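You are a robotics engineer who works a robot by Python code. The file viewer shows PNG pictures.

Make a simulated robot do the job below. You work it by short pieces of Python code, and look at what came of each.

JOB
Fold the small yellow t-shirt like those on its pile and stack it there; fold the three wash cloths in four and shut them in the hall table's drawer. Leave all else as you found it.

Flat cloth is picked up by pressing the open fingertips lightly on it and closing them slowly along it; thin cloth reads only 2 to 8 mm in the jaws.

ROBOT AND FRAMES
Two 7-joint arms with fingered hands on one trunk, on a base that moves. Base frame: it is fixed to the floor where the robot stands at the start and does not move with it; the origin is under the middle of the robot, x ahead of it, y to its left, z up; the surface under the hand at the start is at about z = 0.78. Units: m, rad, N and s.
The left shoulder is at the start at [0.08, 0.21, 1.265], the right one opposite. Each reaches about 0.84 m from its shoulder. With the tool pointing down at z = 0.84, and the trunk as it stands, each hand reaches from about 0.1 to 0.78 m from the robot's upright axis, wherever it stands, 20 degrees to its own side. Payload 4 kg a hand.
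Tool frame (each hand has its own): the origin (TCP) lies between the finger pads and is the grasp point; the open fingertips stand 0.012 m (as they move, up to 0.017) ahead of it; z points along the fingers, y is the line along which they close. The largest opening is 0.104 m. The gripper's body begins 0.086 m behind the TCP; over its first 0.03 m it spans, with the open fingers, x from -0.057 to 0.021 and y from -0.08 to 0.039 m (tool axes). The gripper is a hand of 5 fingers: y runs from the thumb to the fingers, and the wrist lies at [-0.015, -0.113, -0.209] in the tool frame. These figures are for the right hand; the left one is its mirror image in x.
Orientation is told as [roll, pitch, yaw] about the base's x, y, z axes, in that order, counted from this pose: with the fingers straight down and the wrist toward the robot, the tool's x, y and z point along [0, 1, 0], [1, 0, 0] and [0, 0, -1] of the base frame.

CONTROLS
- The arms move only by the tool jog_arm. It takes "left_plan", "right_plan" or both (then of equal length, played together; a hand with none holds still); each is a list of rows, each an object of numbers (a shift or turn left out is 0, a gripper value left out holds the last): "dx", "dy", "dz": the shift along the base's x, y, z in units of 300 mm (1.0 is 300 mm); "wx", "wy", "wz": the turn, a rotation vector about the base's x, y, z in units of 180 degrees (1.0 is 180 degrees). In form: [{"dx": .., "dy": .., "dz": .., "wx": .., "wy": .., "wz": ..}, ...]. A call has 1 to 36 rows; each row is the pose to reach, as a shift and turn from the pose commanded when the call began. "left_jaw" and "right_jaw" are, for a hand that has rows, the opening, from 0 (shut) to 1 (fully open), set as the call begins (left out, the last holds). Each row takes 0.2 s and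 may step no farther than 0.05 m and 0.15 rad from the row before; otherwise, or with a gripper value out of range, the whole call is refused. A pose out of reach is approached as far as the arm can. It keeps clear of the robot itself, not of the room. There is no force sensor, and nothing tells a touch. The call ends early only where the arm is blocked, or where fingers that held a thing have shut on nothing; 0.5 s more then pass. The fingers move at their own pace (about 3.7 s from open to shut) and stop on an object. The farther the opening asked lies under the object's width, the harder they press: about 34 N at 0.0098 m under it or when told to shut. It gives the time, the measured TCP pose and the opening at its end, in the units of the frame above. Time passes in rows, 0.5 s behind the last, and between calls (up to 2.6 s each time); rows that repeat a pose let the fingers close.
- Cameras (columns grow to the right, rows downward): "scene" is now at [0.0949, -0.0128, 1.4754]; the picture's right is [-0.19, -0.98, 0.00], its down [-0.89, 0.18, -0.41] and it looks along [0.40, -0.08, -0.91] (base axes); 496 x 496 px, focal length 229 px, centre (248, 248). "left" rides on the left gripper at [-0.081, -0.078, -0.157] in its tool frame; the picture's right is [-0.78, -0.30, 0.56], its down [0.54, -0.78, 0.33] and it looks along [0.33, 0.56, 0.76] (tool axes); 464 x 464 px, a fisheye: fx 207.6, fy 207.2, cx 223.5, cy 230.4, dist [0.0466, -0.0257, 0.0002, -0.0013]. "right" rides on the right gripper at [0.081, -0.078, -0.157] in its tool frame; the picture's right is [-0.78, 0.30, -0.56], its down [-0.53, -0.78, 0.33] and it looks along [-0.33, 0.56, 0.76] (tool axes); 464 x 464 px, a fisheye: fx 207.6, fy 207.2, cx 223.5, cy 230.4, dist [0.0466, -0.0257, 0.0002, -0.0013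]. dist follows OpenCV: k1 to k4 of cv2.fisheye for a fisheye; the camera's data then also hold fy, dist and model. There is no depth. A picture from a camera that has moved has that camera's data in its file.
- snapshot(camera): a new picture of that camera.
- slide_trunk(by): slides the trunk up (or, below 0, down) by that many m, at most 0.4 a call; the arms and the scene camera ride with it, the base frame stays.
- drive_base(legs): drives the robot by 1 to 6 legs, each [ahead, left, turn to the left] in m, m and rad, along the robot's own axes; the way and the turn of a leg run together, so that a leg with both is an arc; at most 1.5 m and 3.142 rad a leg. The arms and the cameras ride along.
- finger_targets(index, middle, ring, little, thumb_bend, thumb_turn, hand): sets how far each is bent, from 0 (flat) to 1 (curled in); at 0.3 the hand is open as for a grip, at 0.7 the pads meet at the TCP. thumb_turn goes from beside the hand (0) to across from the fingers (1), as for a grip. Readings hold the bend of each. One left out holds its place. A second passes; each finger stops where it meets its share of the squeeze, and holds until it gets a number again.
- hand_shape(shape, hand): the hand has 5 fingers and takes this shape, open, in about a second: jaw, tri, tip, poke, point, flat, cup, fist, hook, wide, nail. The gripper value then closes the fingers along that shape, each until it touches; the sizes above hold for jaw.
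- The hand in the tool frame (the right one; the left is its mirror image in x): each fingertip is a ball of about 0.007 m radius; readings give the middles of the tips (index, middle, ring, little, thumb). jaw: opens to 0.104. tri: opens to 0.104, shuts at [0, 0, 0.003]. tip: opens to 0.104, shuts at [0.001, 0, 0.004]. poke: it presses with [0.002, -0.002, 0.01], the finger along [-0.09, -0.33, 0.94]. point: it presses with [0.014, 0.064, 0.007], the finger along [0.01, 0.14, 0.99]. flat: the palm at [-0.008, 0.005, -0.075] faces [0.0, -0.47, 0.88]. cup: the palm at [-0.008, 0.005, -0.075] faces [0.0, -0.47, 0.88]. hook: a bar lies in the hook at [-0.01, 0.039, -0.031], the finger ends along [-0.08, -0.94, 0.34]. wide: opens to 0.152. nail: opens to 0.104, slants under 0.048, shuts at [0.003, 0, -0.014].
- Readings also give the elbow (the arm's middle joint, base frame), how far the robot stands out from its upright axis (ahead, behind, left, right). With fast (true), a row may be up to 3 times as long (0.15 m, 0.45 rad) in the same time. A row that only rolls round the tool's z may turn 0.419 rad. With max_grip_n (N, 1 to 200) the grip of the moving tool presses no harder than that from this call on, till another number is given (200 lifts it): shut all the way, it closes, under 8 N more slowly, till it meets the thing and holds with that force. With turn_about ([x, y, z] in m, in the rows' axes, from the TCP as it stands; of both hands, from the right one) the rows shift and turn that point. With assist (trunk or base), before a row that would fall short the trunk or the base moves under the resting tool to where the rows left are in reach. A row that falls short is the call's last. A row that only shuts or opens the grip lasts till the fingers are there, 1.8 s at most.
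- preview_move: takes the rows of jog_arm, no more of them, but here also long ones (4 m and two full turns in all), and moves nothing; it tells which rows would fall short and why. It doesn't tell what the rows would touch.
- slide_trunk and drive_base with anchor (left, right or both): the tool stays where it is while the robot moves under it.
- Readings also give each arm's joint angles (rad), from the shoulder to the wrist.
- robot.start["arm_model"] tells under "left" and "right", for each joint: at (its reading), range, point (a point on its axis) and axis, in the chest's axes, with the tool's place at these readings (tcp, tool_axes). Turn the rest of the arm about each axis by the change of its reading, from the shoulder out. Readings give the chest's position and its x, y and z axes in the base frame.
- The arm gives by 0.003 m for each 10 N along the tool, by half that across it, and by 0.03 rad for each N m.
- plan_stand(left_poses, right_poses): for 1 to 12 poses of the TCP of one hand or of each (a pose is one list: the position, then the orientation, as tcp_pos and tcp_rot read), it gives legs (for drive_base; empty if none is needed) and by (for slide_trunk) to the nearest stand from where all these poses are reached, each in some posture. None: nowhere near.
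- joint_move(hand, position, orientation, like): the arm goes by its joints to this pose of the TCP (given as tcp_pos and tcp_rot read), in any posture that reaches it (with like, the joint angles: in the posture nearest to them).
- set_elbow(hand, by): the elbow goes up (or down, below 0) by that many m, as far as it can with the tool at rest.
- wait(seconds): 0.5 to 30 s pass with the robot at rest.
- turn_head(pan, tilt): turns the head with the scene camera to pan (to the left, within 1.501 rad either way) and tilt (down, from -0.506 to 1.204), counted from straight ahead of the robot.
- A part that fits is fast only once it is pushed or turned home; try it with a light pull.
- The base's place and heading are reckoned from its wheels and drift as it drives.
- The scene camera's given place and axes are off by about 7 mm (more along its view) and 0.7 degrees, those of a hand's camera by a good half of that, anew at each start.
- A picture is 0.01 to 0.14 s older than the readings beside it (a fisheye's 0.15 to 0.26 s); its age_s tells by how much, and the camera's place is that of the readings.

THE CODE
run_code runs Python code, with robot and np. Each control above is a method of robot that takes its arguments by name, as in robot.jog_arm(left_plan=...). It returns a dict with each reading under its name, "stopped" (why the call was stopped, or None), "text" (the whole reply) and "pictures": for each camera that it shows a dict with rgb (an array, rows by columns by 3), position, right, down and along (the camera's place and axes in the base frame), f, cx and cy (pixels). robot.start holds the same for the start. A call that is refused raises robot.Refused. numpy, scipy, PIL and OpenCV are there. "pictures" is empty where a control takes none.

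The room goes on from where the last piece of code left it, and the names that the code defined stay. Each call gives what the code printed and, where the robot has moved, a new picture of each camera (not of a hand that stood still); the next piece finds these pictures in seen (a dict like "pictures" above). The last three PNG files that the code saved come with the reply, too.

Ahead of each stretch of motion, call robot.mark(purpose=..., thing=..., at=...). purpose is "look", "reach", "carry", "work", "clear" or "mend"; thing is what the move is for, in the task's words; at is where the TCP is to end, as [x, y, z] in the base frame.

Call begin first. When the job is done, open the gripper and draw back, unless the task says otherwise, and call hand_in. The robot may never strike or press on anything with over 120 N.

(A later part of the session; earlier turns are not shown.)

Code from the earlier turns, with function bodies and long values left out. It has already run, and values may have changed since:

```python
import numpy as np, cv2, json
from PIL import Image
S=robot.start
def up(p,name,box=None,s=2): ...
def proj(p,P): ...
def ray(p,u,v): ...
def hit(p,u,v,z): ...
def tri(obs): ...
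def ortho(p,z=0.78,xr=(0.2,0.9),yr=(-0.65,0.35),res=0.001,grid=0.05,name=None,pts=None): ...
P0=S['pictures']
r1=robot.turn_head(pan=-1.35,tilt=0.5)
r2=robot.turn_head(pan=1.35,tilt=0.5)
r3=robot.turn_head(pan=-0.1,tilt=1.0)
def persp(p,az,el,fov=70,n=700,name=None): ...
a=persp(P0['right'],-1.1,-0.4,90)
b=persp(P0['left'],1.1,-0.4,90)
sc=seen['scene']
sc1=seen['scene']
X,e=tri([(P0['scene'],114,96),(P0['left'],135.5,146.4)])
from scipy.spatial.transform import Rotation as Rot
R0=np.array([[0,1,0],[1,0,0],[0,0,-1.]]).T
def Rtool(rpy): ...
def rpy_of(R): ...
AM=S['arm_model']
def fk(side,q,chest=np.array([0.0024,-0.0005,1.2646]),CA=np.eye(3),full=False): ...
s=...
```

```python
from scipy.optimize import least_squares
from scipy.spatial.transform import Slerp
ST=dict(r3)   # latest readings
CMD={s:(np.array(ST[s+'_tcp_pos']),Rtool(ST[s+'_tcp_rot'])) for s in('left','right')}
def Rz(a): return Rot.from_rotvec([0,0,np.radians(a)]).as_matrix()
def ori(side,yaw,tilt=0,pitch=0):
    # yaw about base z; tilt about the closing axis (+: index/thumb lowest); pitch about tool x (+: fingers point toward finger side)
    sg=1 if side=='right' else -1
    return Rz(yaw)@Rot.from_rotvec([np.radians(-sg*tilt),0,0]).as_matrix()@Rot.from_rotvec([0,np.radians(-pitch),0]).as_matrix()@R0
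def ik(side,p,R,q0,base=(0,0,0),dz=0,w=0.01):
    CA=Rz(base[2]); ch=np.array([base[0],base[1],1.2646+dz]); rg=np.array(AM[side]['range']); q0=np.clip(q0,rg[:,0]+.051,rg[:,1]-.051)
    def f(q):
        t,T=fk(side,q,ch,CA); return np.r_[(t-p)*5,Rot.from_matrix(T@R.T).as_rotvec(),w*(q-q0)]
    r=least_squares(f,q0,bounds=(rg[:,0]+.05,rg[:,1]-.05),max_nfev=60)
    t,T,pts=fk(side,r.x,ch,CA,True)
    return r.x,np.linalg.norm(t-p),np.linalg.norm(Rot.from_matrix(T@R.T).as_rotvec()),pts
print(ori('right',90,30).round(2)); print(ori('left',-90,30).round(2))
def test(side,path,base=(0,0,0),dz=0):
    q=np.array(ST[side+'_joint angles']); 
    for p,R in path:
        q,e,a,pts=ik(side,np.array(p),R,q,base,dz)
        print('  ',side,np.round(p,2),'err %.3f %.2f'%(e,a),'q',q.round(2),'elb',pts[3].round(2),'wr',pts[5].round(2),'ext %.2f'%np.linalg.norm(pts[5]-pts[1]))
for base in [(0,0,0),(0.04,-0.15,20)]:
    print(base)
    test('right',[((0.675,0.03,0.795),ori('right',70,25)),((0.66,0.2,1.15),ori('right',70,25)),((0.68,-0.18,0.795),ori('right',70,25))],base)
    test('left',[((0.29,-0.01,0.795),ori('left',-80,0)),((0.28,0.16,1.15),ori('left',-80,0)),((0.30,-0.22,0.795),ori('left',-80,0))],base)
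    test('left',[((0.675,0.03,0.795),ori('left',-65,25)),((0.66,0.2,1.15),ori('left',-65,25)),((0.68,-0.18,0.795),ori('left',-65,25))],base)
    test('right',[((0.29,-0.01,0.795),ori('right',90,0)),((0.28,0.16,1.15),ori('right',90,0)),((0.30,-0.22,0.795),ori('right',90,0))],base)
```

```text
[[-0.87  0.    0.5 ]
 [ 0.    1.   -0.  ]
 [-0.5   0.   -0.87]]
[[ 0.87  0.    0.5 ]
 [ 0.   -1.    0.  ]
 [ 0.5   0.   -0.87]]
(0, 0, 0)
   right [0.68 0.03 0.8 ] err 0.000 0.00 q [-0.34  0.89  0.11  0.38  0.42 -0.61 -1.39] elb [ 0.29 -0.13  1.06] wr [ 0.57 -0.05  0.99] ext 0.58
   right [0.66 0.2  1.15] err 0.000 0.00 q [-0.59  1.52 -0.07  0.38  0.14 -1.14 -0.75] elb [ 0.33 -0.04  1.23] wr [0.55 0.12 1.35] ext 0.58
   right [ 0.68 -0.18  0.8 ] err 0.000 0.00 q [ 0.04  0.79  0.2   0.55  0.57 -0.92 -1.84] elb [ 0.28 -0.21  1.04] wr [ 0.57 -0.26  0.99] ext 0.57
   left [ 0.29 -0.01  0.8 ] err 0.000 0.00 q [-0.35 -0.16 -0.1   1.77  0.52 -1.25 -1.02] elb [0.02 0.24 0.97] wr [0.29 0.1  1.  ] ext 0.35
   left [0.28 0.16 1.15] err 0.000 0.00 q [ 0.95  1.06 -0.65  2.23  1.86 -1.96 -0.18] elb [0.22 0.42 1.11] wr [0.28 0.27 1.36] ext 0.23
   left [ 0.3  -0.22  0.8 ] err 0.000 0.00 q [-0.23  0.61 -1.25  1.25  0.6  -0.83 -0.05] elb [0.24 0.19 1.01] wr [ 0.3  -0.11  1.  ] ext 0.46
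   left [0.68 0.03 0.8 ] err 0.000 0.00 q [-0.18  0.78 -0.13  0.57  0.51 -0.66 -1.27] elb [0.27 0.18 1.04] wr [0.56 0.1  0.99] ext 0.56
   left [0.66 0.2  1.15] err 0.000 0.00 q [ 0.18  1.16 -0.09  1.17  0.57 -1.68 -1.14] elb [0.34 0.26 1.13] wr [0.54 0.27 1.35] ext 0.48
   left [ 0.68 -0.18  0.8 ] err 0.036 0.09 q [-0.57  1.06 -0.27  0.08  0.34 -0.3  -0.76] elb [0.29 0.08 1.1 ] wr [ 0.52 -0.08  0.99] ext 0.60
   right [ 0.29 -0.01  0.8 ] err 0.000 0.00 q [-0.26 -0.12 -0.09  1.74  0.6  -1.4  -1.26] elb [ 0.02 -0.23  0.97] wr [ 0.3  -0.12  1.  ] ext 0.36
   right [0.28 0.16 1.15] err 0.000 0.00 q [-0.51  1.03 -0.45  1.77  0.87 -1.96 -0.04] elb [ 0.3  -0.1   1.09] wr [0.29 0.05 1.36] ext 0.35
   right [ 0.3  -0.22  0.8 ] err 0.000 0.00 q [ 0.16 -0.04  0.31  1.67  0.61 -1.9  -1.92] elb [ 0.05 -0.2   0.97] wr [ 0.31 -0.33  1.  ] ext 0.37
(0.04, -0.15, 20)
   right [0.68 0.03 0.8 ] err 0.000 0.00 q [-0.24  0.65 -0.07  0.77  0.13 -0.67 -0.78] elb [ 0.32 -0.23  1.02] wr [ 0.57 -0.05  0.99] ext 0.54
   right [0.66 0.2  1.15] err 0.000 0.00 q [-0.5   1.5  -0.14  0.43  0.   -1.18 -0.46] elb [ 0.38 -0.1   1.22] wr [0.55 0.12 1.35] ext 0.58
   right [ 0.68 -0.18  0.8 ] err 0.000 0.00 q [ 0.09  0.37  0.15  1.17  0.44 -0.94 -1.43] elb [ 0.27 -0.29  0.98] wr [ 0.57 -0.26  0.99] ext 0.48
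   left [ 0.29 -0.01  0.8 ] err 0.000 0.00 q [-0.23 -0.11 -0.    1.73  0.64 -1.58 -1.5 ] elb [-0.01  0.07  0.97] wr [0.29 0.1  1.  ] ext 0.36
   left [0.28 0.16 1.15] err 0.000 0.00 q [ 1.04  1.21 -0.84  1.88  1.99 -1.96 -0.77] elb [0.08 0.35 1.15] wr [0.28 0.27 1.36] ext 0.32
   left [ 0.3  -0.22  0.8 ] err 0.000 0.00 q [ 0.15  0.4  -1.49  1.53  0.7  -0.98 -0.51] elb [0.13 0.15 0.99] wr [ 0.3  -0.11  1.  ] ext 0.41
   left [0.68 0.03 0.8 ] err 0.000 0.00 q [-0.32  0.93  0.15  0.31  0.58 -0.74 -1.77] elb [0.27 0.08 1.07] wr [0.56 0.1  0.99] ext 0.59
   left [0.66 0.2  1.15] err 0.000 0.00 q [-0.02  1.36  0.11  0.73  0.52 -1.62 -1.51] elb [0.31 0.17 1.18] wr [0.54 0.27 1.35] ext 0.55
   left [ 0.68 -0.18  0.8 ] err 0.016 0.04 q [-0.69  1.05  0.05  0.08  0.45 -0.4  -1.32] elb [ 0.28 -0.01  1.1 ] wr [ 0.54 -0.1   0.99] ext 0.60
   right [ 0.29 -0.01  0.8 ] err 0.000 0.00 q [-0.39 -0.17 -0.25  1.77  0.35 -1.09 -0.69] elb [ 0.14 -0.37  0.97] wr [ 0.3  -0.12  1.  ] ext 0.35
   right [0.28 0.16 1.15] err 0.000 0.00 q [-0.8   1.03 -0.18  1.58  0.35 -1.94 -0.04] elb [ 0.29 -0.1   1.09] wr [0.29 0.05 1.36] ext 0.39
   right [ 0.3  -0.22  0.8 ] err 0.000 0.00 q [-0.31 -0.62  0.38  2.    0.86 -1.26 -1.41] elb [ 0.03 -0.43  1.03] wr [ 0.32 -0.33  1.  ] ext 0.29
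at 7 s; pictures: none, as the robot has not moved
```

```python
TZ=0.78
def segd(a,b,c,d):
    t=np.linspace(0,1,12)[:,None]; A=a+(b-a)*t; B=c+(d-c)*t
    return np.min(np.linalg.norm(A[:,None]-B[None],axis=2))
def caps(side,p,R,pts):
    sg=1 if side=='right' else -1
    T=lambda v:p+R@np.array([sg*v[0],v[1],v[2]])
    return [(pts[1],pts[3],0.06),(pts[3],pts[5],0.05),(pts[5],T([-0.015,-0.04,-0.12]),0.045),(T([-0.017,-0.02,-0.1]),T([-0.017,0.02,-0.03]),0.04),(T([0.081,-0.078,-0.157]),T([0.03,-0.078,-0.157]),0.025)]
def pair(Lp,Rp,base,dz=0,verbose=True):
    q={s:np.array(ST[s+'_joint angles']) for s in('left','right')}; out=[]
    for l,r in zip(Lp,Rp):
        C={};E={}
        for s,(p,R) in(('left',l),('right',r)):
            q[s],e,a,pts=ik(s,np.array(p),R,q[s],base,dz); C[s]=caps(s,np.array(p),R,pts); E[s]=(e,a,np.linalg.norm(pts[5]-pts[1]),pts[3].round(2))
        d=min(segd(a[0],a[1],b[0],b[1])-a[2]-b[2] for a in C['left'] for b in C['right'])
        if verbose: print('  gap %.3f'%d,*['| %s e%.3f a%.2f ext%.2f q6 %.2f elb%s'%(s[0],*E[s][:3],q[s][5],E[s][3]) for s in E])
for base in [(0.05,-0.17,20),(0.06,-0.15,25),(0.06,-0.12,15)]:
    print(base)
    Lp=[((0.29,-0.01,0.795),ori('left',-75,0)),((0.28,0.15,1.13),ori('left',-75,0,20)),((0.30,-0.22,0.795),ori('left',-75,0)),
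        ((0.29,0.02,0.795),ori('left',-70,0)),((0.30,-0.11,0.80),ori('left',-70,0))]
    Rp=[((0.68,0.03,0.795),ori('right',80,8)),((0.665,0.19,1.15),ori('right',80,25)),((0.685,-0.18,0.795),ori('right',80,10)),
        ((0.56,0.12,0.795),ori('right',80,8)),((0.59,-0.16,0.80),ori('right',80,8))]
    pair(Lp,Rp,base)
```

```text
(0.05, -0.17, 20)
  gap 0.199 | l e0.000 a0.00 ext0.35 q6 -1.57 elb[-0.02  0.04  0.97] | r e0.000 a0.00 ext0.58 q6 -0.85 elb[ 0.39 -0.21  1.07]
  gap 0.169 | l e0.000 a0.00 ext0.34 q6 -1.96 elb[0.04 0.29 1.07] | r e0.000 a0.00 ext0.58 q6 -1.16 elb[ 0.39 -0.12  1.22]
  gap 0.049 | l e0.000 a0.00 ext0.39 q6 -1.19 elb[0.02 0.04 0.97] | r e0.000 a0.00 ext0.52 q6 -1.24 elb[ 0.34 -0.29  1.01]
  gap 0.087 | l e0.000 a0.00 ext0.35 q6 -1.72 elb[ 0.02 -0.04  0.98] | r e0.000 a0.00 ext0.55 q6 -0.85 elb[ 0.31 -0.19  1.03]
  gap 0.128 | l e0.000 a0.00 ext0.34 q6 -1.48 elb[-0.01 -0.09  1.01] | r e0.000 a0.00 ext0.45 q6 -1.34 elb[ 0.26 -0.3   0.97]
(0.06, -0.15, 25)
  gap 0.170 | l e0.000 a0.00 ext0.35 q6 -1.53 elb[-0.02  0.06  0.97] | r e0.000 a0.00 ext0.55 q6 -0.98 elb[ 0.38 -0.21  1.03]
  gap 0.166 | l e0.000 a0.00 ext0.33 q6 -1.96 elb[0.05 0.3  1.06] | r e0.000 a0.00 ext0.54 q6 -1.36 elb[ 0.41 -0.1   1.17]
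  gap 0.025 | l e0.000 a0.00 ext0.40 q6 -1.22 elb[0.01 0.01 0.97] | r e0.000 a0.00 ext0.50 q6 -1.32 elb[ 0.34 -0.27  0.99]
  gap 0.087 | l e0.000 a0.00 ext0.35 q6 -1.69 elb[ 0.01 -0.03  0.98] | r e0.000 a0.00 ext0.51 q6 -0.94 elb[ 0.31 -0.19  1.  ]
  gap 0.110 | l e0.000 a0.00 ext0.35 q6 -1.45 elb[-0.01 -0.08  1.01] | r e0.000 a0.00 ext0.42 q6 -1.39 elb[ 0.26 -0.28  0.97]
(0.06, -0.12, 15)
  gap 0.173 | l e0.000 a0.00 ext0.33 q6 -1.41 elb[-0.02  0.11  0.98] | r e0.000 a0.00 ext0.57 q6 -0.93 elb[ 0.37 -0.2   1.05]
  gap 0.159 | l e0.000 a0.00 ext0.28 q6 -1.65 elb[-0.    0.36  1.12] | r e0.000 a0.00 ext0.55 q6 -1.29 elb[ 0.4  -0.1   1.19]
  gap 0.032 | l e0.000 a0.00 ext0.39 q6 -1.10 elb[0.07 0.1  0.96] | r e0.000 a0.00 ext0.52 q6 -1.29 elb[ 0.34 -0.27  1.01]
  gap 0.087 | l e0.000 a0.00 ext0.32 q6 -1.02 elb[-0.    0.26  1.02] | r e0.000 a0.00 ext0.53 q6 -0.93 elb[ 0.29 -0.18  1.01]
  gap 0.102 | l e0.000 a0.00 ext0.34 q6 -1.07 elb[0.04 0.19 0.98] | r e0.000 a0.00 ext0.45 q6 -1.40 elb[ 0.26 -0.27  0.97]
at 7 s; pictures: none, as the robot has not moved
```

```python
SIDES=('left','right'); TIPS=[]
def upd(r,reset=False):
    for k,v in r.items():
        if k not in('pictures','text'): ST[k]=v
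    for s in SIDES:
        if reset: CMD[s]=(np.array(ST[s+'_tcp_pos']),Rtool(ST[s+'_tcp_rot']))
        TIPS.append((s,ST[s+'_shape'],ST[s+'_opening'],np.array(ST[s+'_fingertips'])))
def tipsw(s):
    return np.array(ST[s+'_tcp_pos'])+np.array(ST[s+'_fingertips'])@Rtool(ST[s+'_tcp_rot']).T
def show(sides=SIDES):
    print('t',ST['clock'],'stopped',ST.get('stopped'),'base',ST['robot x, y, heading'],'chest z',ST['chest position'][2])
    for s in sides:
        p=np.array(ST[s+'_tcp_pos']); R=Rtool(ST[s+'_tcp_rot'])
        print(' ',s,p,'dev mm',((p-CMD[s][0])*1e3).round(1),'rot dev',Rot.from_matrix(R@CMD[s][1].T).as_rotvec().round(3),'open',ST[s+'_opening'],'tip bottom z',(tipsw(s)[:,2]-0.007).round(4),'elb',np.round(ST[s+'_elbow'],2))
def drive_to(x,y,hd,**k):
    x0,y0,h0=ST['robot x, y, heading']; th=np.radians(hd)-h0
    d=Rz(-np.degrees(h0))[:2,:2]@np.array([x-x0,y-y0])
    V=np.eye(2) if abs(th)<1e-4 else np.array([[np.sin(th),-(1-np.cos(th))],[1-np.cos(th),np.sin(th)]])/th
    a,l=np.linalg.solve(V,d); r=robot.drive_base(legs=[[float(a),float(l),float(th)]],**k); upd(r,True); show(); return r
def snap(c): return robot.snapshot(camera=c)['pictures'][c]
def row(s,p,R):
    d=(np.array(p)-CMD[s][0])/0.3; w=Rot.from_matrix(R@CMD[s][1].T).as_rotvec()/np.pi
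    return dict(zip(('dx','dy','dz','wx','wy','wz'),[float(v) for v in np.r_[d,w]]))
def sample(paths,v=0.04,w=0.13,smooth=True):
    # paths: {side:[(p,R),...]} same number of waypoints; returns {side:[poses]} with common timing
    from scipy.interpolate import PchipInterpolator
    W={s:[CMD[s]]+[(np.array(p,float),R) for p,R in paths[s]] for s in paths}; n=len(next(iter(W.values())))
    for s in W:
        for i in range(1,n):
            if W[s][i][1] is None: W[s][i]=(W[s][i][0],W[s][i-1][1])
    vs=v if np.ndim(v) else [v]*(n-1)
    T=[0]
    for i in range(1,n):
        T.append(T[-1]+max(0.3,*[max(np.linalg.norm(W[s][i][0]-W[s][i-1][0])/vs[i-1],np.linalg.norm(Rot.from_matrix(W[s][i][1]@W[s][i-1][1].T).as_rotvec())/w) for s in W]))
    T=np.array(T); N=int(np.ceil(T[-1]-1e-6))
    while True:
        ts=np.minimum(np.linspace(0,T[-1],N+1),T[-1]); out={}; ok=True
        for s in W:
            P=np.array([a[0] for a in W[s]])
            Q=PchipInterpolator(T,P)(ts) if smooth else np.stack([np.interp(ts,T,P[:,k]) for k in range(3)],1)
            Rs=Slerp(T,Rot.from_matrix([a[1] for a in W[s]]))(ts).as_matrix()
            if np.linalg.norm(np.diff(Q,axis=0),axis=1).max()>0.049: ok=False
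            out[s]=list(zip(Q[1:],Rs[1:]))
        if ok: return out
        N+=1
def play(poses,lj=None,rj=None,preview=False,quiet=False,**k):
    n=len(next(iter(poses.values()))); i=0; r=None
    if preview:
        st=int(np.ceil(n/36)); idx=list(range(n-1,-1,-st))[::-1]
        r=robot.preview_move(**{s+'_plan':[row(s,*poses[s][j]) for j in idx] for s in poses}); print(n,'rows:',r['text']); return r
    while i<n:
        a={s+'_plan':[row(s,*x) for x in poses[s][i:i+36]] for s in poses}
        if i==0 and lj is not None: a['left_jaw']=float(lj)
        if i==0 and rj is not None: a['right_jaw']=float(rj)
        r=robot.jog_arm(**a,**k); upd(r)
        for s in poses: CMD[s]=poses[s][min(i+35,n-1)]
        if r['stopped']:
            print('STOP',r['text'][:600]); show(list(poses)); upd(r,True); return r
        i+=36
    if not quiet: show(list(poses))
    return r
def go(left=None,right=None,lj=None,rj=None,v=0.04,w=0.13,hold=0,smooth=True,**k):
    paths={s:p for s,p in(('left',left),('right',right)) if p is not None}
    poses=sample(paths,v,w,smooth)
    for s in poses: poses[s]+= [poses[s][-1]]*hold
    return play(poses,lj,rj,**k)
robot.mark(purpose="reach",thing="small yellow t-shirt",at=[0.575,-0.233,0.975])
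r=drive_to(0.06,-0.15,22)
r=robot.turn_head(pan=-0.38,tilt=1.1); upd(r)
sc=snap('scene'); ortho(sc,name='a.png',xr=(0.2,1.0),yr=(-0.7,0.3))
```

```text
t 8.6 stopped None base [0.0574, -0.1436, 0.392] chest z 1.2646
  left [0.417  0.0887 0.98  ] dev mm [0. 0. 0.] rot dev [0. 0. 0.] open 0.1037 tip bottom z [0.9699 0.9688 0.973  0.9922 0.9717] elb [0.1  0.09 0.97]
  right [ 0.5757 -0.2248  0.9747] dev mm [0. 0. 0.] rot dev [0. 0. 0.] open 0.1037 tip bottom z [0.9639 0.9634 0.9669 0.9866 0.9664] elb [ 0.26 -0.28  0.97]
at 10 s; pictures: scene, right, left, a.png
```

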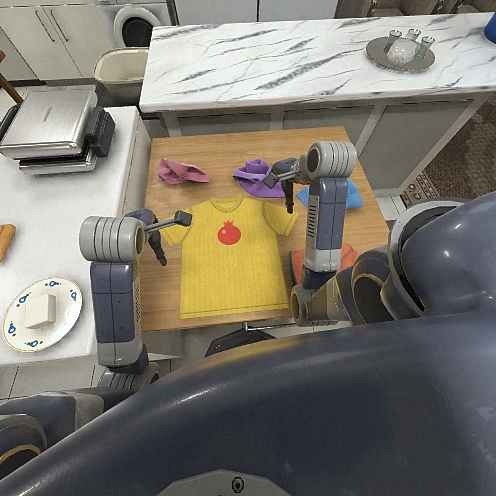

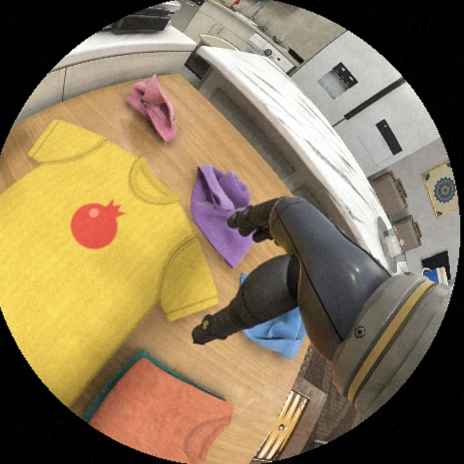

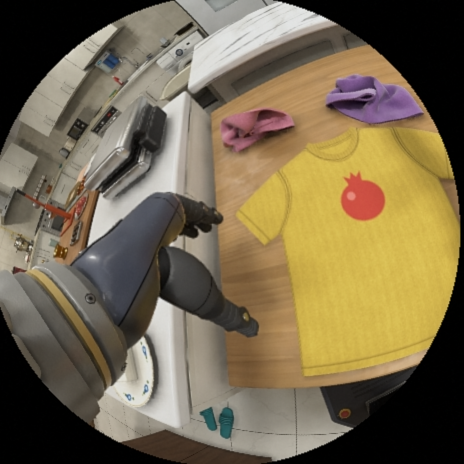

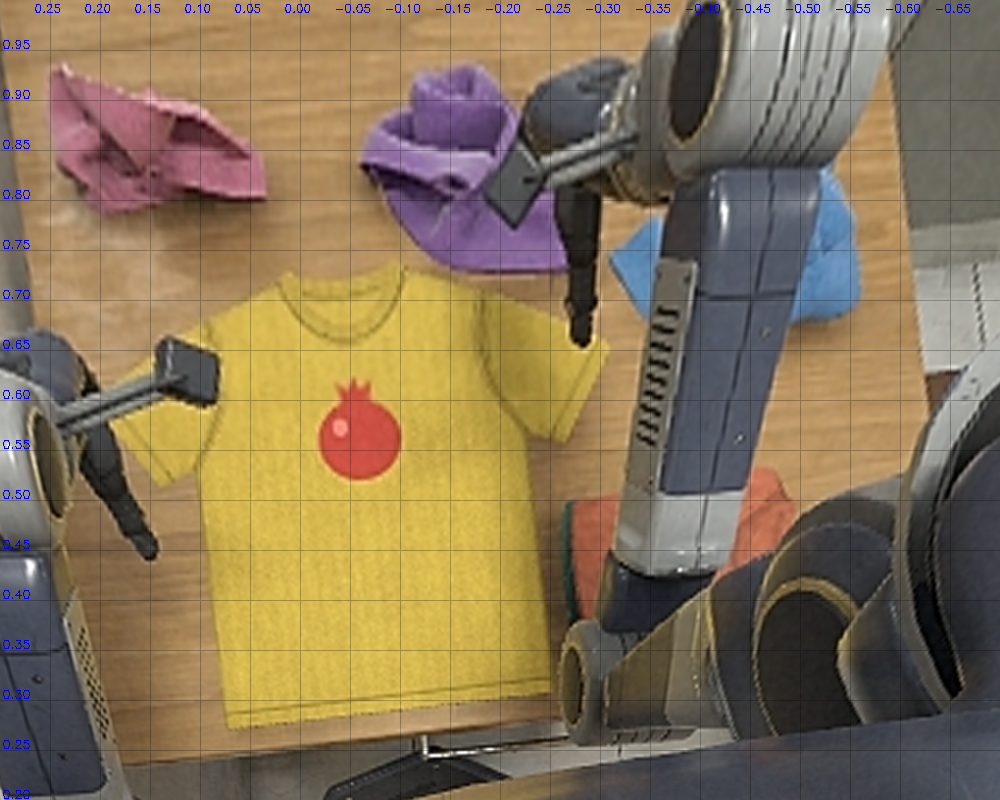

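```python
P1=dict(seen)
ortho(P1['right'],name='a.png',xr=(0.2,1.0),yr=(-0.7,0.3)); ortho(P1['left'],name='b.png',xr=(0.2,1.0),yr=(-0.7,0.3))
def redc(p):
    hsv=cv2.cvtColor(p['rgb'],cv2.COLOR_RGB2HSV); 
    o=ortho(p,xr=(0.47,0.63),yr=(-0.15,0.0),res=0.0005); m=(o[...,0].astype(int)-o[...,1]>80)
    m=cv2.morphologyEx(m.astype(np.uint8),cv2.MORPH_CLOSE,np.ones((41,41),np.uint8))
    r,c=np.nonzero(m); X=np.array([0.63-r.mean()*0.0005,-c.mean()*0.0005,0.78]); return X,proj(p,X)
obs=[]
for nm,p in [('l0',P0['left']),('r0',P0['right']),('s0',P0['scene']),('l1',P1['left']),('r1',P1['right']),('s1',P1['scene'])]:
    X,uv=redc(p); print(nm,X.round(4)); obs.append((p,*uv))
print(tri([obs[0],obs[1]]),tri([obs[3],obs[4]]),tri([obs[3],obs[4],obs[5]]))
```

```text
l0 [ 0.5592 -0.0709  0.78  ]
r0 [ 0.553  -0.0723  0.78  ]
s0 [ 0.5651 -0.0651  0.78  ]
l1 [ 0.559  -0.0661  0.78  ]
r1 [ 0.5539 -0.0696  0.78  ]
s1 [ 0.5644 -0.0589  0.78  ]
(array([ 0.55615071, -0.07122068,  0.7796919 ]), [0.0028, 0.0028]) (array([ 0.55677791, -0.0675191 ,  0.77883147]), [0.0029, 0.0029]) (array([ 0.55644319, -0.06518997,  0.7853761 ]), [0.0002, 0.0067, 0.0069])
at 10 s; pictures: a.png, b.png
```

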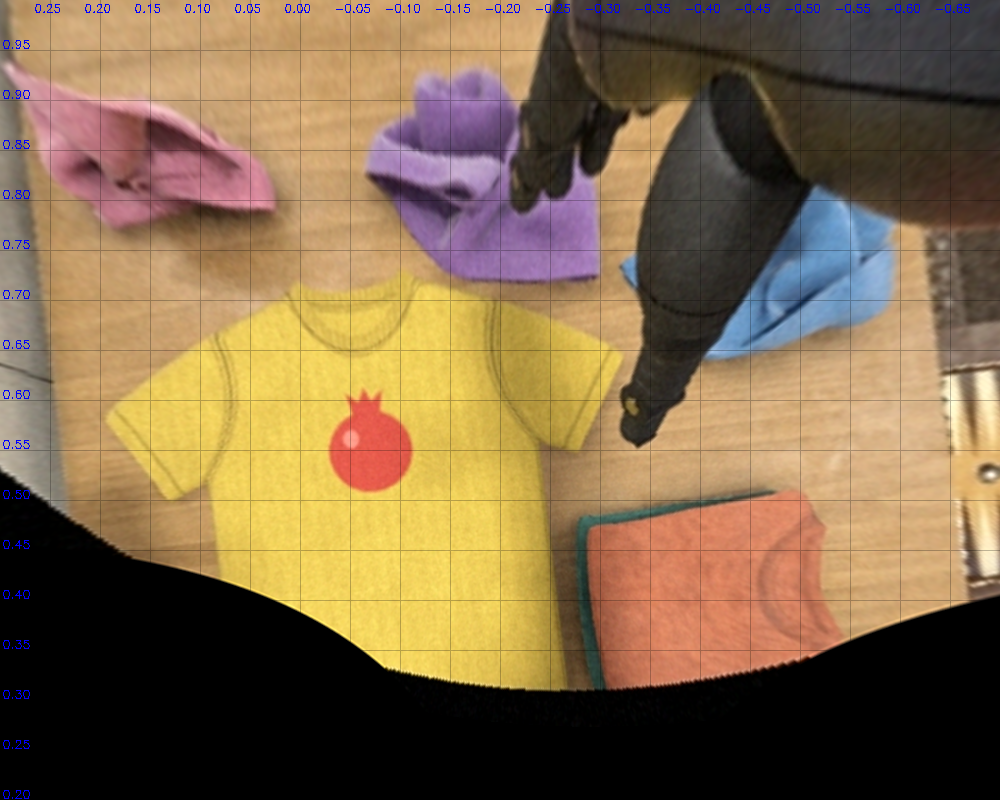

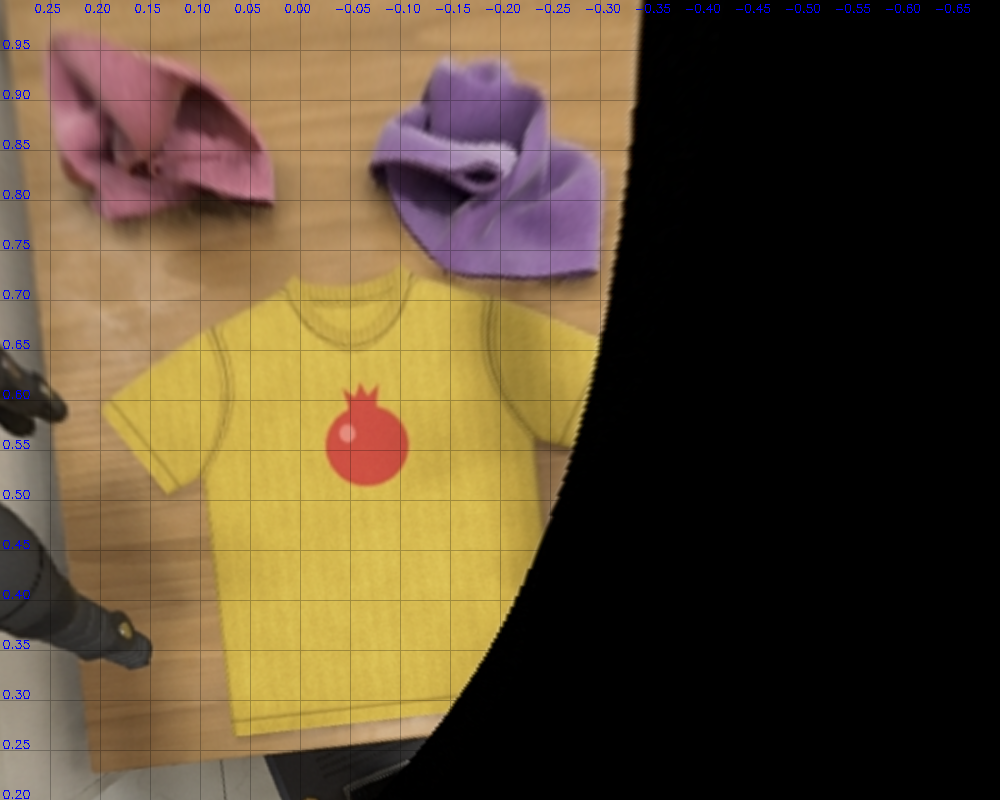

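```python
ang=np.radians(6); ux=np.array([np.cos(ang),np.sin(ang),0]); uy=np.array([-np.sin(ang),np.cos(ang),0]); uz=np.array([0,0,1.])
H0=np.array([0.279,-0.098,0])
pL=H0+0.022*ux+0.09*uy; pR=H0+0.41*ux+0.09*uy
RL=ori('left',-80,0); RR=ori('right',85,7)
print(pL,pR)
a=dict(left=[(pL+0.87*uz+[0.02,0.01,0],RL),(pL+0.815*uz,RL)],right=[(pR+0.87*uz+[-0.01,-0.03,0],RR),(pR+0.815*uz,RR)])
r=go(**a,preview=True)
```

```text
[ 0.29147192 -0.0061934   0.        ] [0.67734642 0.03436364 0.        ]
16 rows: every row is in reach
left fingertips at the last pose, as now bent (base frame): [[0.294, -0.064, 0.813], [0.311, -0.062, 0.812], [0.328, -0.06, 0.816], [0.342, -0.054, 0.835], [0.28, 0.053, 0.813]]
right fingertips at the last pose, as now bent (base frame): [[0.675, 0.093, 0.812], [0.692, 0.093, 0.814], [0.708, 0.091, 0.82], [0.721, 0.088, 0.84], [0.671, -0.024, 0.814]]
at 10 s; pictures: scene
```

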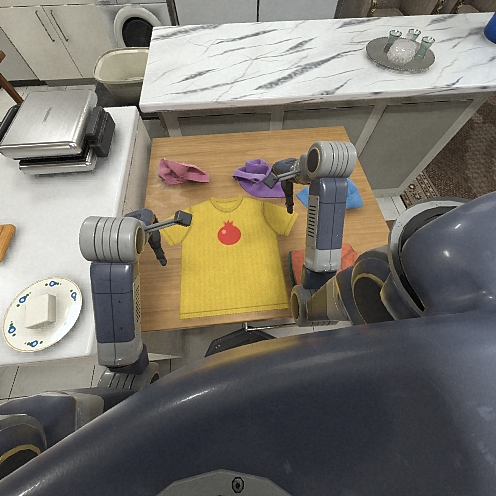

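```python
pR=H0+0.397*ux+0.09*uy
robot.mark(purpose="reach",thing="small yellow t-shirt",at=list(pR+0.795*uz))
a=dict(left=[(pL+0.87*uz+[0.02,0.01,0],RL),(pL+0.815*uz,RL)],right=[(pR+0.87*uz+[-0.01,-0.03,0],RR),(pR+0.815*uz,RR)])
r=go(**a,lj=0.45,rj=0.45)
for s in SIDES: print(ST[s+'_fingertips'],ST[s+'_bend'])
print(r['pictures'].keys())
```

```text
t 14.1 stopped None base [0.0575, -0.1437, 0.392] chest z 1.2646
  left [ 0.2903 -0.0055  0.8157] dev mm [-1.2  0.7  0.7] rot dev [-0.002  0.002  0.001] open 0.0461 tip bottom z [0.805  0.8048 0.8092 0.8206 0.8056] elb [-0.01  0.07  0.97]
  right [0.6626 0.0338 0.8163] dev mm [-1.8  0.8  1.3] rot dev [ 0.004 -0.     0.   ] open 0.047 tip bottom z [0.8049 0.8067 0.8132 0.826  0.8061] elb [ 0.37 -0.22  1.03]
[[-0.0059, 0.03, 0.0038], [0.0112, 0.0303, 0.0039], [0.0279, 0.031, -0.0005], [0.042, 0.0327, -0.0119], [0.0003, -0.0309, 0.003]] [0.52, 0.52, 0.52, 0.52, 0.52, 1.0]
[[0.0066, 0.0302, 0.0037], [-0.011, 0.0302, 0.0041], [-0.0275, 0.0315, -0.0004], [-0.0416, 0.033, -0.0116], [-0.0002, -0.031, 0.0031]] [0.52, 0.52, 0.52, 0.52, 0.51, 1.0]
dict_keys([])
at 14 s; pictures: scene, right, left
```

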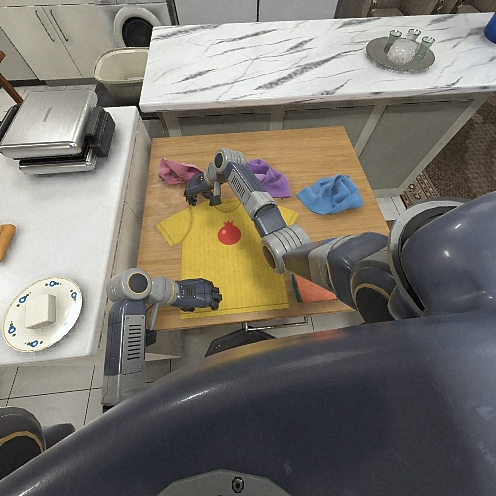

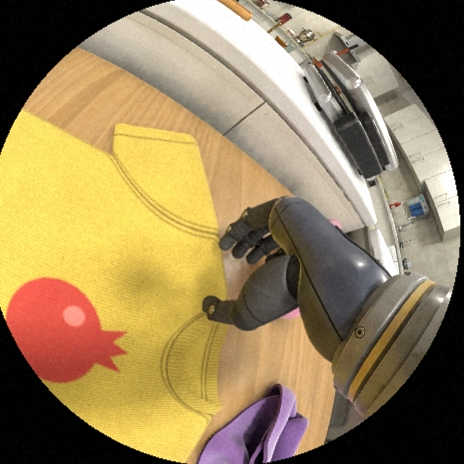

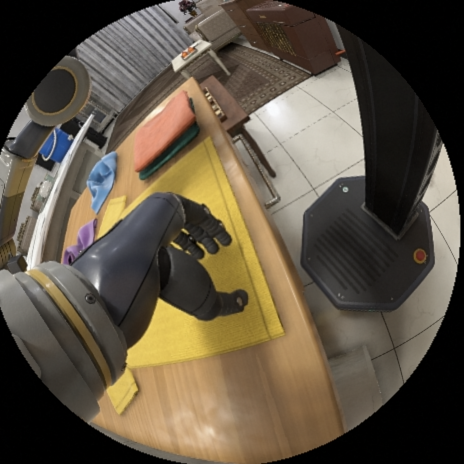

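```python
P2=dict(seen)
a=ortho(P2['right'],xr=(0.45,0.78),yr=(-0.15,0.22),res=0.0005,name='a.png',pts=tipsw('right'))
b=ortho(P2['left'],xr=(0.2,0.53),yr=(-0.3,0.15),res=0.0005,name='b.png',pts=tipsw('left'))
X,uv=redc(P2['right']); print(X)
print(tri([obs[4],(P2['right'],*uv)]),tri([obs[3],(P2['right'],*uv)]))
up(P2['left'],'c.png',(120,0,400,240),4)
```

```text
[ 0.55879549 -0.07003908  0.78      ]
(array([ 0.55674926, -0.06959796,  0.7771419 ]), [0.0023, 0.0023]) (array([ 0.55856455, -0.06778459,  0.78155658]), [0.0019, 0.0019])
at 14 s; pictures: a.png, b.png, c.png
```

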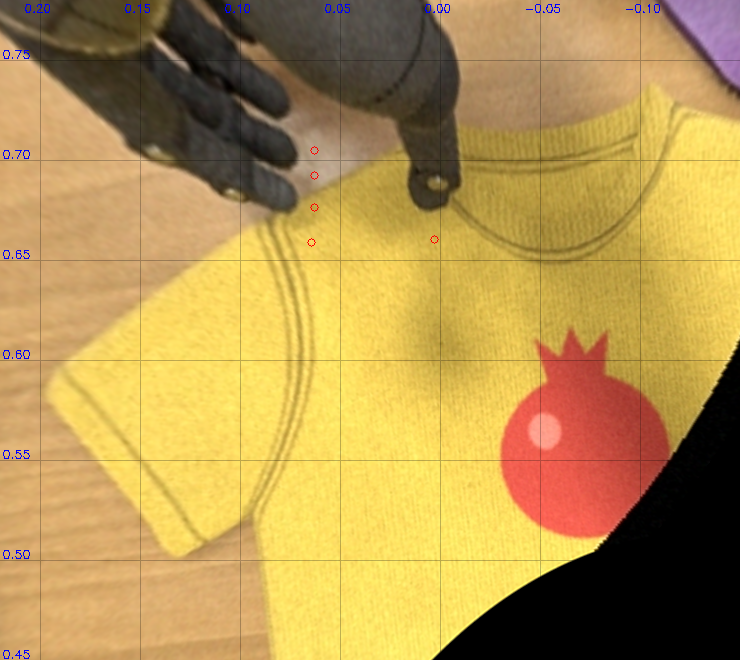

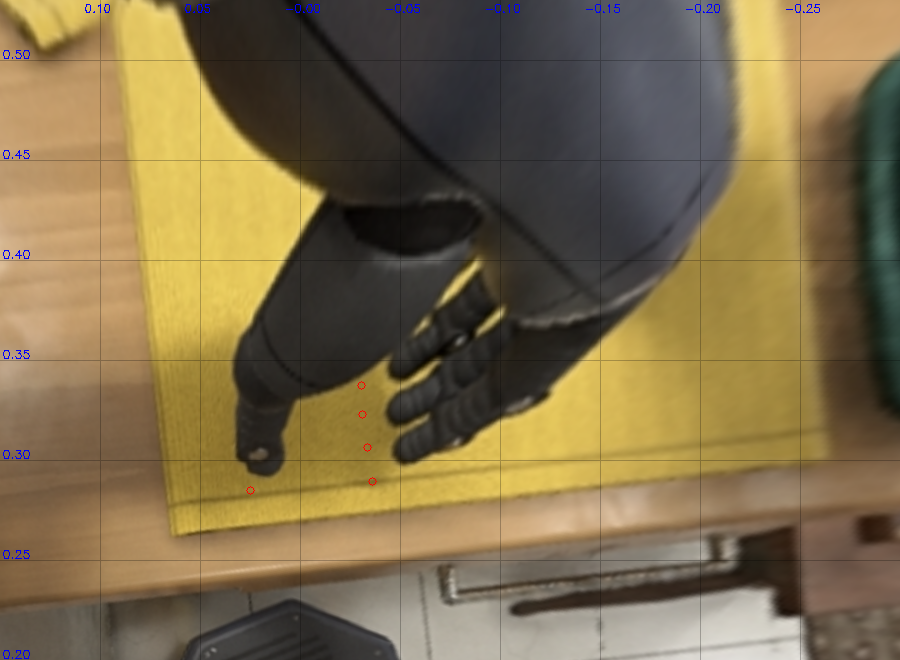

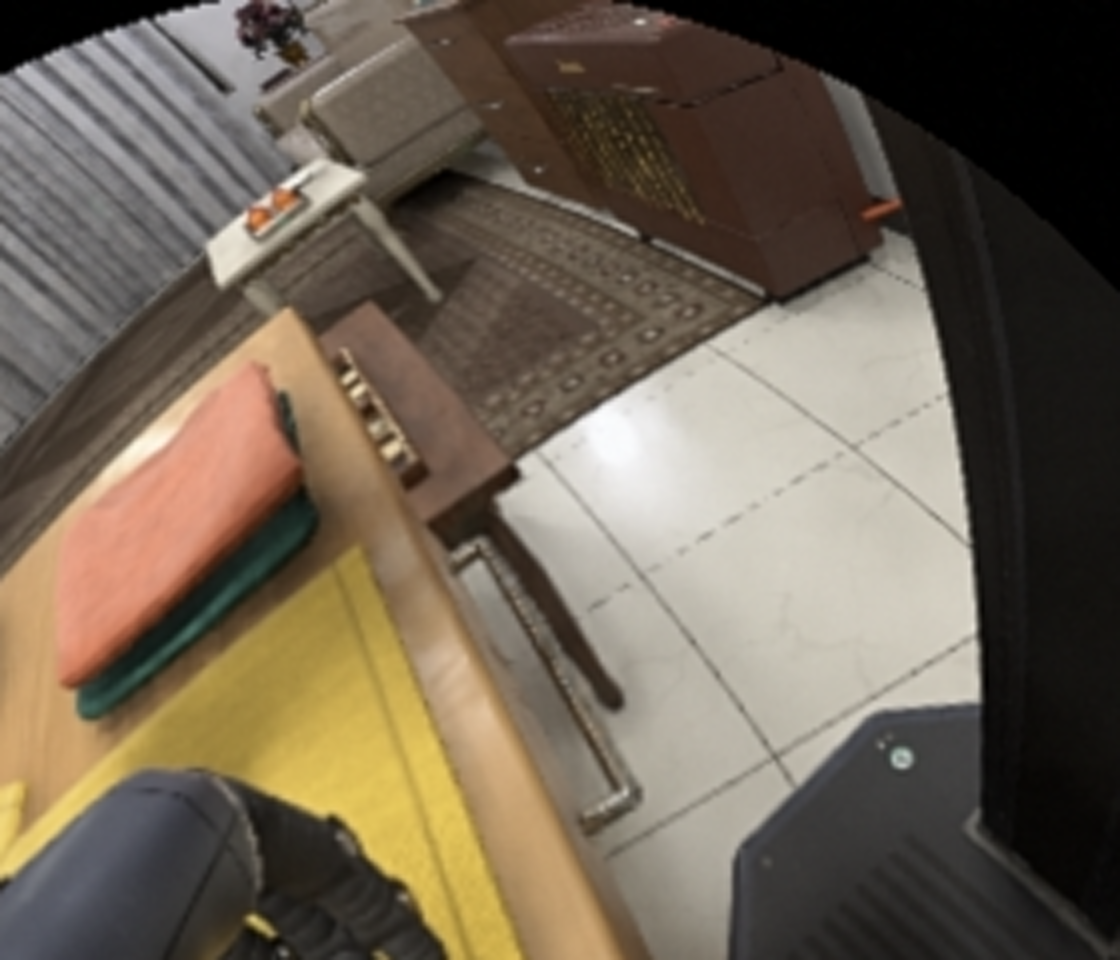

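```python
r=go(left=[(pL+0.7895*uz+[0.002,0,0],RL)],right=[(pR+0.7895*uz+[0.003,0,0],RR)],v=0.009)
for s in SIDES: print(ST[s+'_fingertips'],ST[s+'_bend'])
```

```text
t 15.2 stopped None base [0.0574, -0.1437, 0.392] chest z 1.2648
  left [ 0.292  -0.0057  0.7931] dev mm [-1.5  0.5  3.6] rot dev [-0.005 -0.003  0.   ] open 0.0463 tip bottom z [0.7824 0.7824 0.7868 0.7982 0.7827] elb [-0.01  0.07  0.97]
  right [0.6659 0.0339 0.7933] dev mm [-1.5  0.9  3.8] rot dev [ 0.005 -0.     0.   ] open 0.0473 tip bottom z [0.782  0.7837 0.7902 0.803  0.7826] elb [ 0.38 -0.22  1.03]
[[-0.0059, 0.03, 0.0038], [0.0112, 0.0303, 0.0039], [0.0279, 0.031, -0.0005], [0.042, 0.0327, -0.0119], [-0.0002, -0.0316, 0.0032]] [0.52, 0.53, 0.52, 0.52, 0.52, 1.0]
[[0.0066, 0.0302, 0.0037], [-0.011, 0.0302, 0.0041], [-0.0275, 0.0315, -0.0004], [-0.0416, 0.033, -0.0116], [-0.0003, -0.0322, 0.0036]] [0.52, 0.52, 0.52, 0.52, 0.51, 1.0]
at 15 s; pictures: scene, right, left
```

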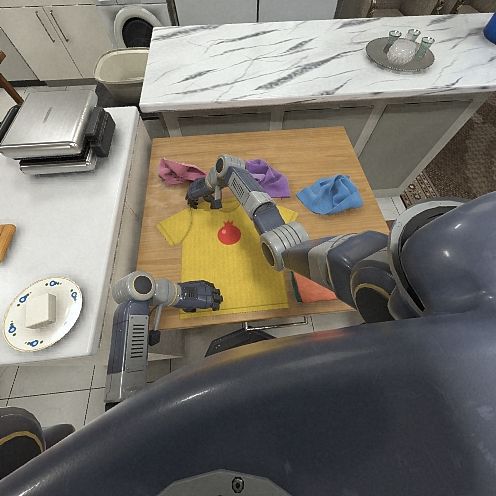

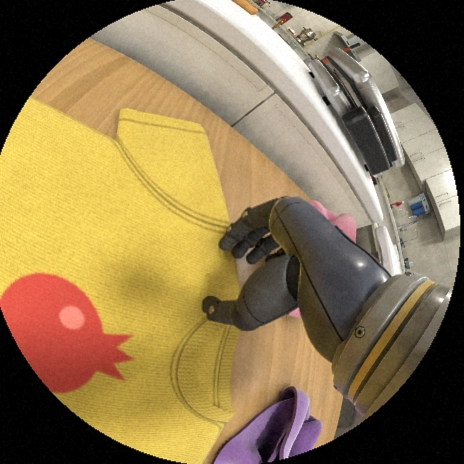

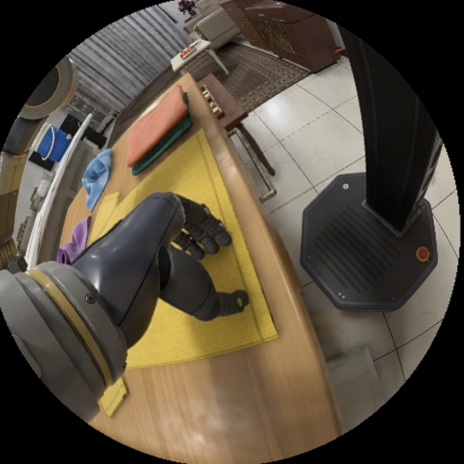

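```python
def hold(sides,n,lj=None,rj=None,**k):
    return play({s:[CMD[s]]*n for s in sides},lj,rj,**k)
r=hold(SIDES,2,0,0)
for s in SIDES: print(ST[s+'_fingertips'],ST[s+'_bend'])
def closeups(sides=SIDES,name='a.png'):
    ims=[]
    for s in sides:
        p=snap(s); u,v=proj(p,ST[s+'_tcp_pos']).astype(int)
        ims.append(cv2.resize(np.ascontiguousarray(p['rgb'][v-80:v+80,u-80:u+80]),None,fx=4,fy=4,interpolation=cv2.INTER_CUBIC))
    Image.fromarray(np.hstack(ims)).save(name)
closeups()
```

```text
t 18.0 stopped None base [0.0575, -0.1437, 0.392] chest z 1.2647
  left [ 0.2936 -0.0059  0.7938] dev mm [0.1 0.3 4.3] rot dev [-0.003 -0.004  0.001] open 0.0 tip bottom z [0.7818 0.7828 0.7855 0.7991 0.7821] elb [-0.01  0.07  0.97]
  right [0.6661 0.0337 0.794 ] dev mm [-1.3  0.7  4.5] rot dev [ 0.005 -0.    -0.002] open 0.0 tip bottom z [0.7813 0.7832 0.7891 0.804  0.782 ] elb [ 0.38 -0.22  1.03]
[[-0.0066, 0.0059, 0.005], [0.0071, 0.0037, 0.004], [0.028, -0.0001, 0.0014], [0.0419, 0.0028, -0.0122], [-0.0007, -0.008, 0.0047]] [0.68, 0.71, 0.72, 0.72, 0.7, 1.0]
[[0.0072, 0.0031, 0.0049], [-0.0103, 0.004, 0.0051], [-0.0278, -0.0004, 0.0013], [-0.0431, 0.0018, -0.0118], [0.0003, -0.0115, 0.0049]] [0.7, 0.7, 0.71, 0.72, 0.69, 1.0]
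at 18 s; pictures: scene, right, left, a.png
```

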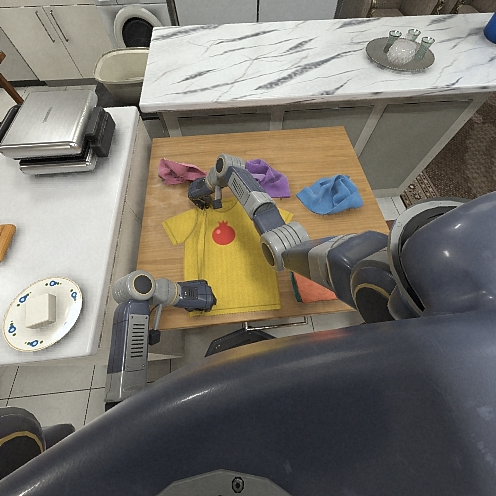

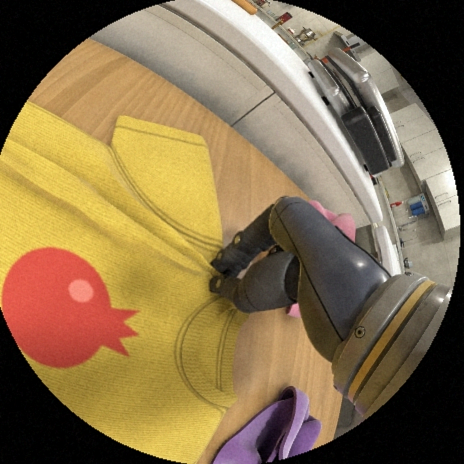

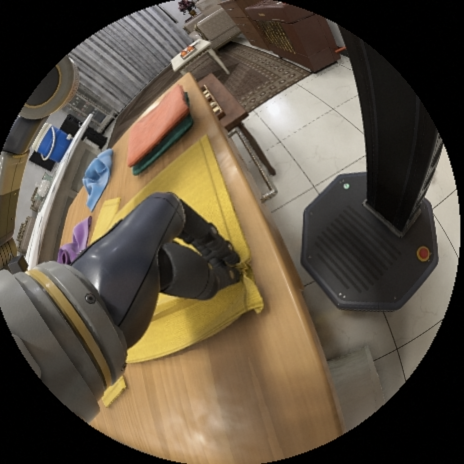

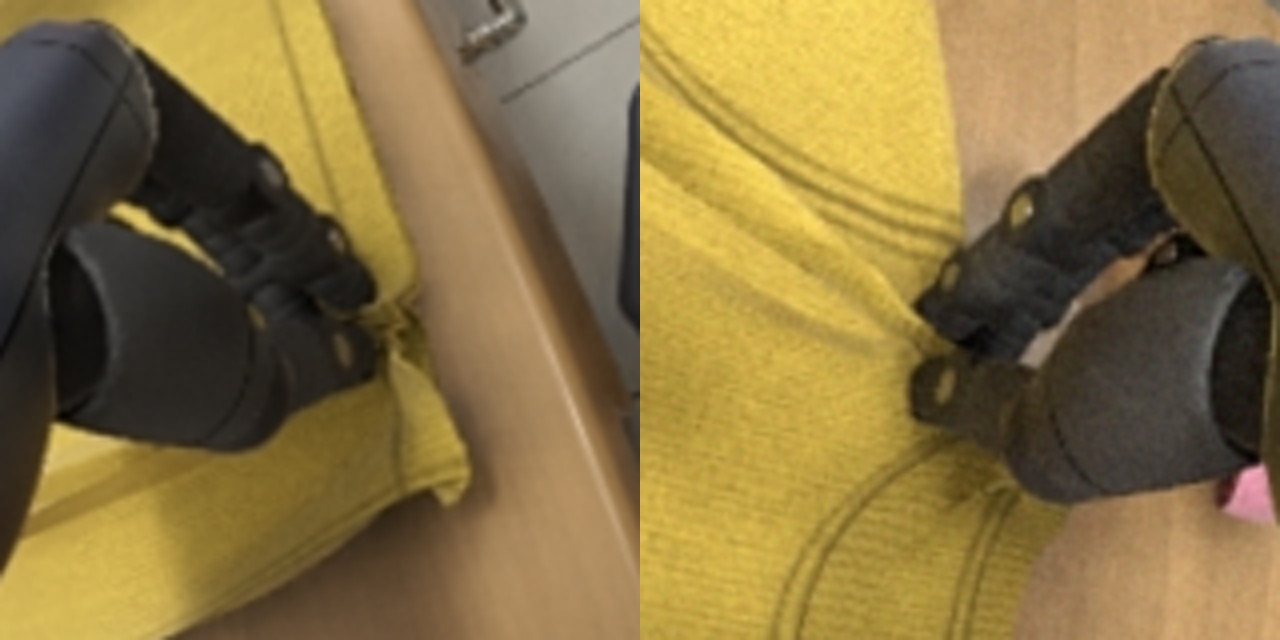

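```python
robot.mark(purpose="work",thing="small yellow t-shirt",at=[0.65,0.18,1.15])
r=go(left=[(pL+0.82*uz+[0.002,0,0],RL),(pL+0.91*uz+0.02*uy,RL)],right=[(pR+0.82*uz+[0.003,0,0],RR),(pR+0.91*uz+0.02*uy+0.004*ux,RR)],v=[0.015,0.025])
```

```text
t 19.7 stopped None base [0.0574, -0.1437, 0.392] chest z 1.2646
  left [0.288  0.0152 0.9111] dev mm [-1.4  1.5  1.1] rot dev [-0.004 -0.001  0.   ] open 0.0 tip bottom z [0.8991 0.9001 0.9027 0.9163 0.9012] elb [0.03 0.08 0.96]
  right [0.6643 0.0545 0.9111] dev mm [-2.   1.2  1.1] rot dev [ 0.002 -0.     0.   ] open 0.0 tip bottom z [0.8994 0.8991 0.9062 0.9211 0.9002] elb [ 0.39 -0.21  1.05]
at 20 s; pictures: scene, right, left
```

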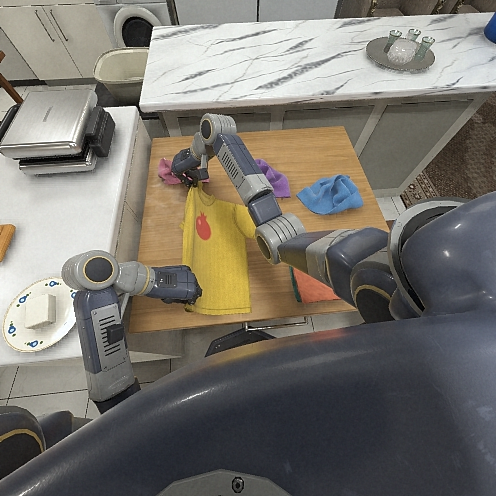

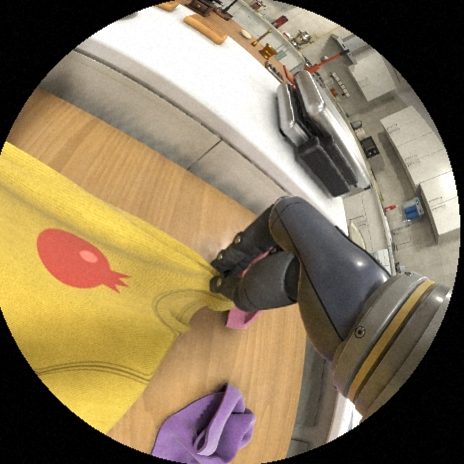

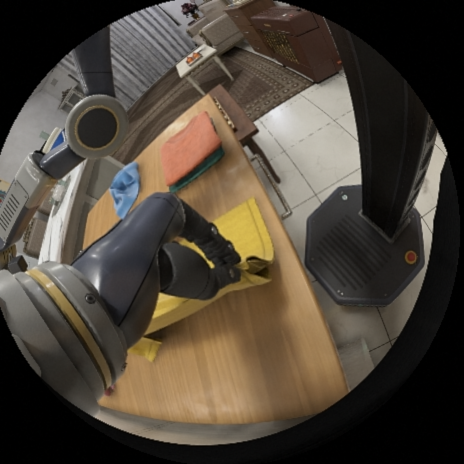

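```python
def SP(s,t,z): return H0+s*ux+t*uy+z*uz
sL,sR=0.023,0.402
RLt=ori('left',-78,0,15); RRt=ori('right',80,20)
upL=[(SP(sL,0.24,1.125),RLt)]; upR=[(SP(sR,0.24,1.135),RRt)]
dnL=[(SP(sL,-0.11,0.80),RL)]; dnR=[(SP(sR,-0.11,0.80),ori('right',85,10))]
r=go(left=upL+dnL,right=upR+dnR,preview=True)
if 'every row is in reach' in r['text']:
    r=go(left=upL,right=upR,v=0.025,hold=2)
```

```text
34 rows: every row is in reach
left fingertips at the last pose, as now bent (base frame): [[0.306, -0.211, 0.796], [0.319, -0.207, 0.797], [0.339, -0.2, 0.799], [0.353, -0.199, 0.812], [0.309, -0.197, 0.798]]
right fingertips at the last pose, as now bent (base frame): [[0.684, -0.161, 0.796], [0.701, -0.162, 0.797], [0.715, -0.167, 0.805], [0.728, -0.166, 0.82], [0.688, -0.176, 0.797]]
t 24.5 stopped None base [0.0575, -0.1437, 0.392] chest z 1.2643
  left [0.2753 0.1445 1.1263] dev mm [-1.5  1.4  1.3] rot dev [-0.003  0.004 -0.005] open 0.0 tip bottom z [1.116  1.1173 1.1178 1.1316 1.114 ] elb [0.02 0.34 1.11]
  right [0.6518 0.1842 1.136 ] dev mm [-1.9  1.5  1. ] rot dev [ 0.002 -0.002 -0.   ] open 0.0 tip bottom z [1.1231 1.1269 1.1373 1.1549 1.125 ] elb [ 0.42 -0.11  1.17]
at 25 s; pictures: scene, right, left
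```

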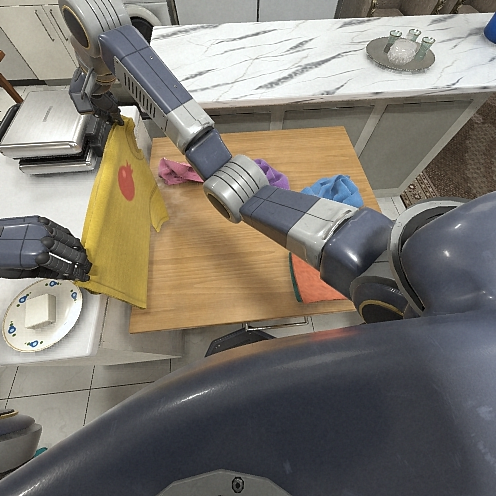

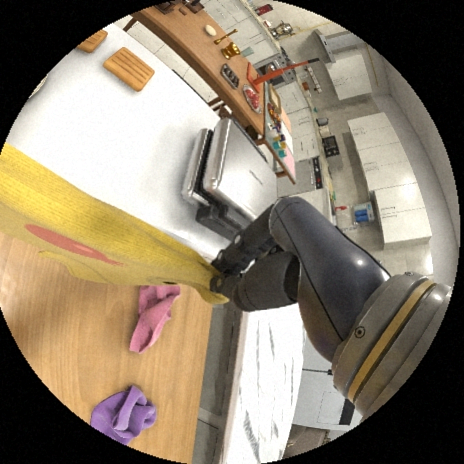

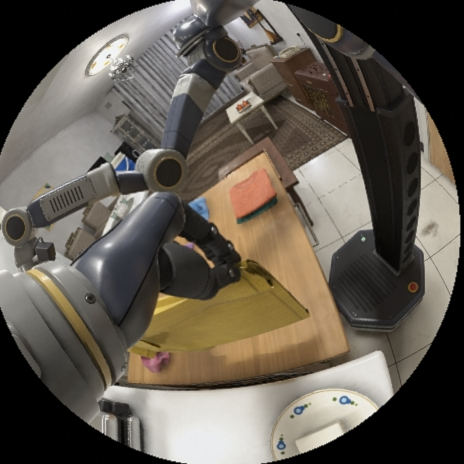

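```python
P3=dict(seen)
up(P3['scene'],'a.png',(50,90,230,330),4)
up(P3['left'],'b.png',(110,150,350,390),4)
up(P3['right'],'c.png',(0,130,260,360),4)
for uv in [(158,232),(166,213),(146,308)]:
    d=ray(P3['scene'],*uv); o=P3['scene']['position']; t=(0.24-(o-H0)@uy)/(d@uy); print(o+t*d, hit(P3['scene'],*uv,0.78))
```

```text
[0.53902649 0.17065187 0.82714888] [0.56684015 0.19235865 0.78      ]
[0.65612041 0.18295894 0.76922744] [0.64850483 0.17821769 0.78      ]
[0.28500912 0.14395357 0.85808397] [0.30136502 0.17833301 0.78      ]
at 25 s; pictures: a.png, b.png, c.png
```

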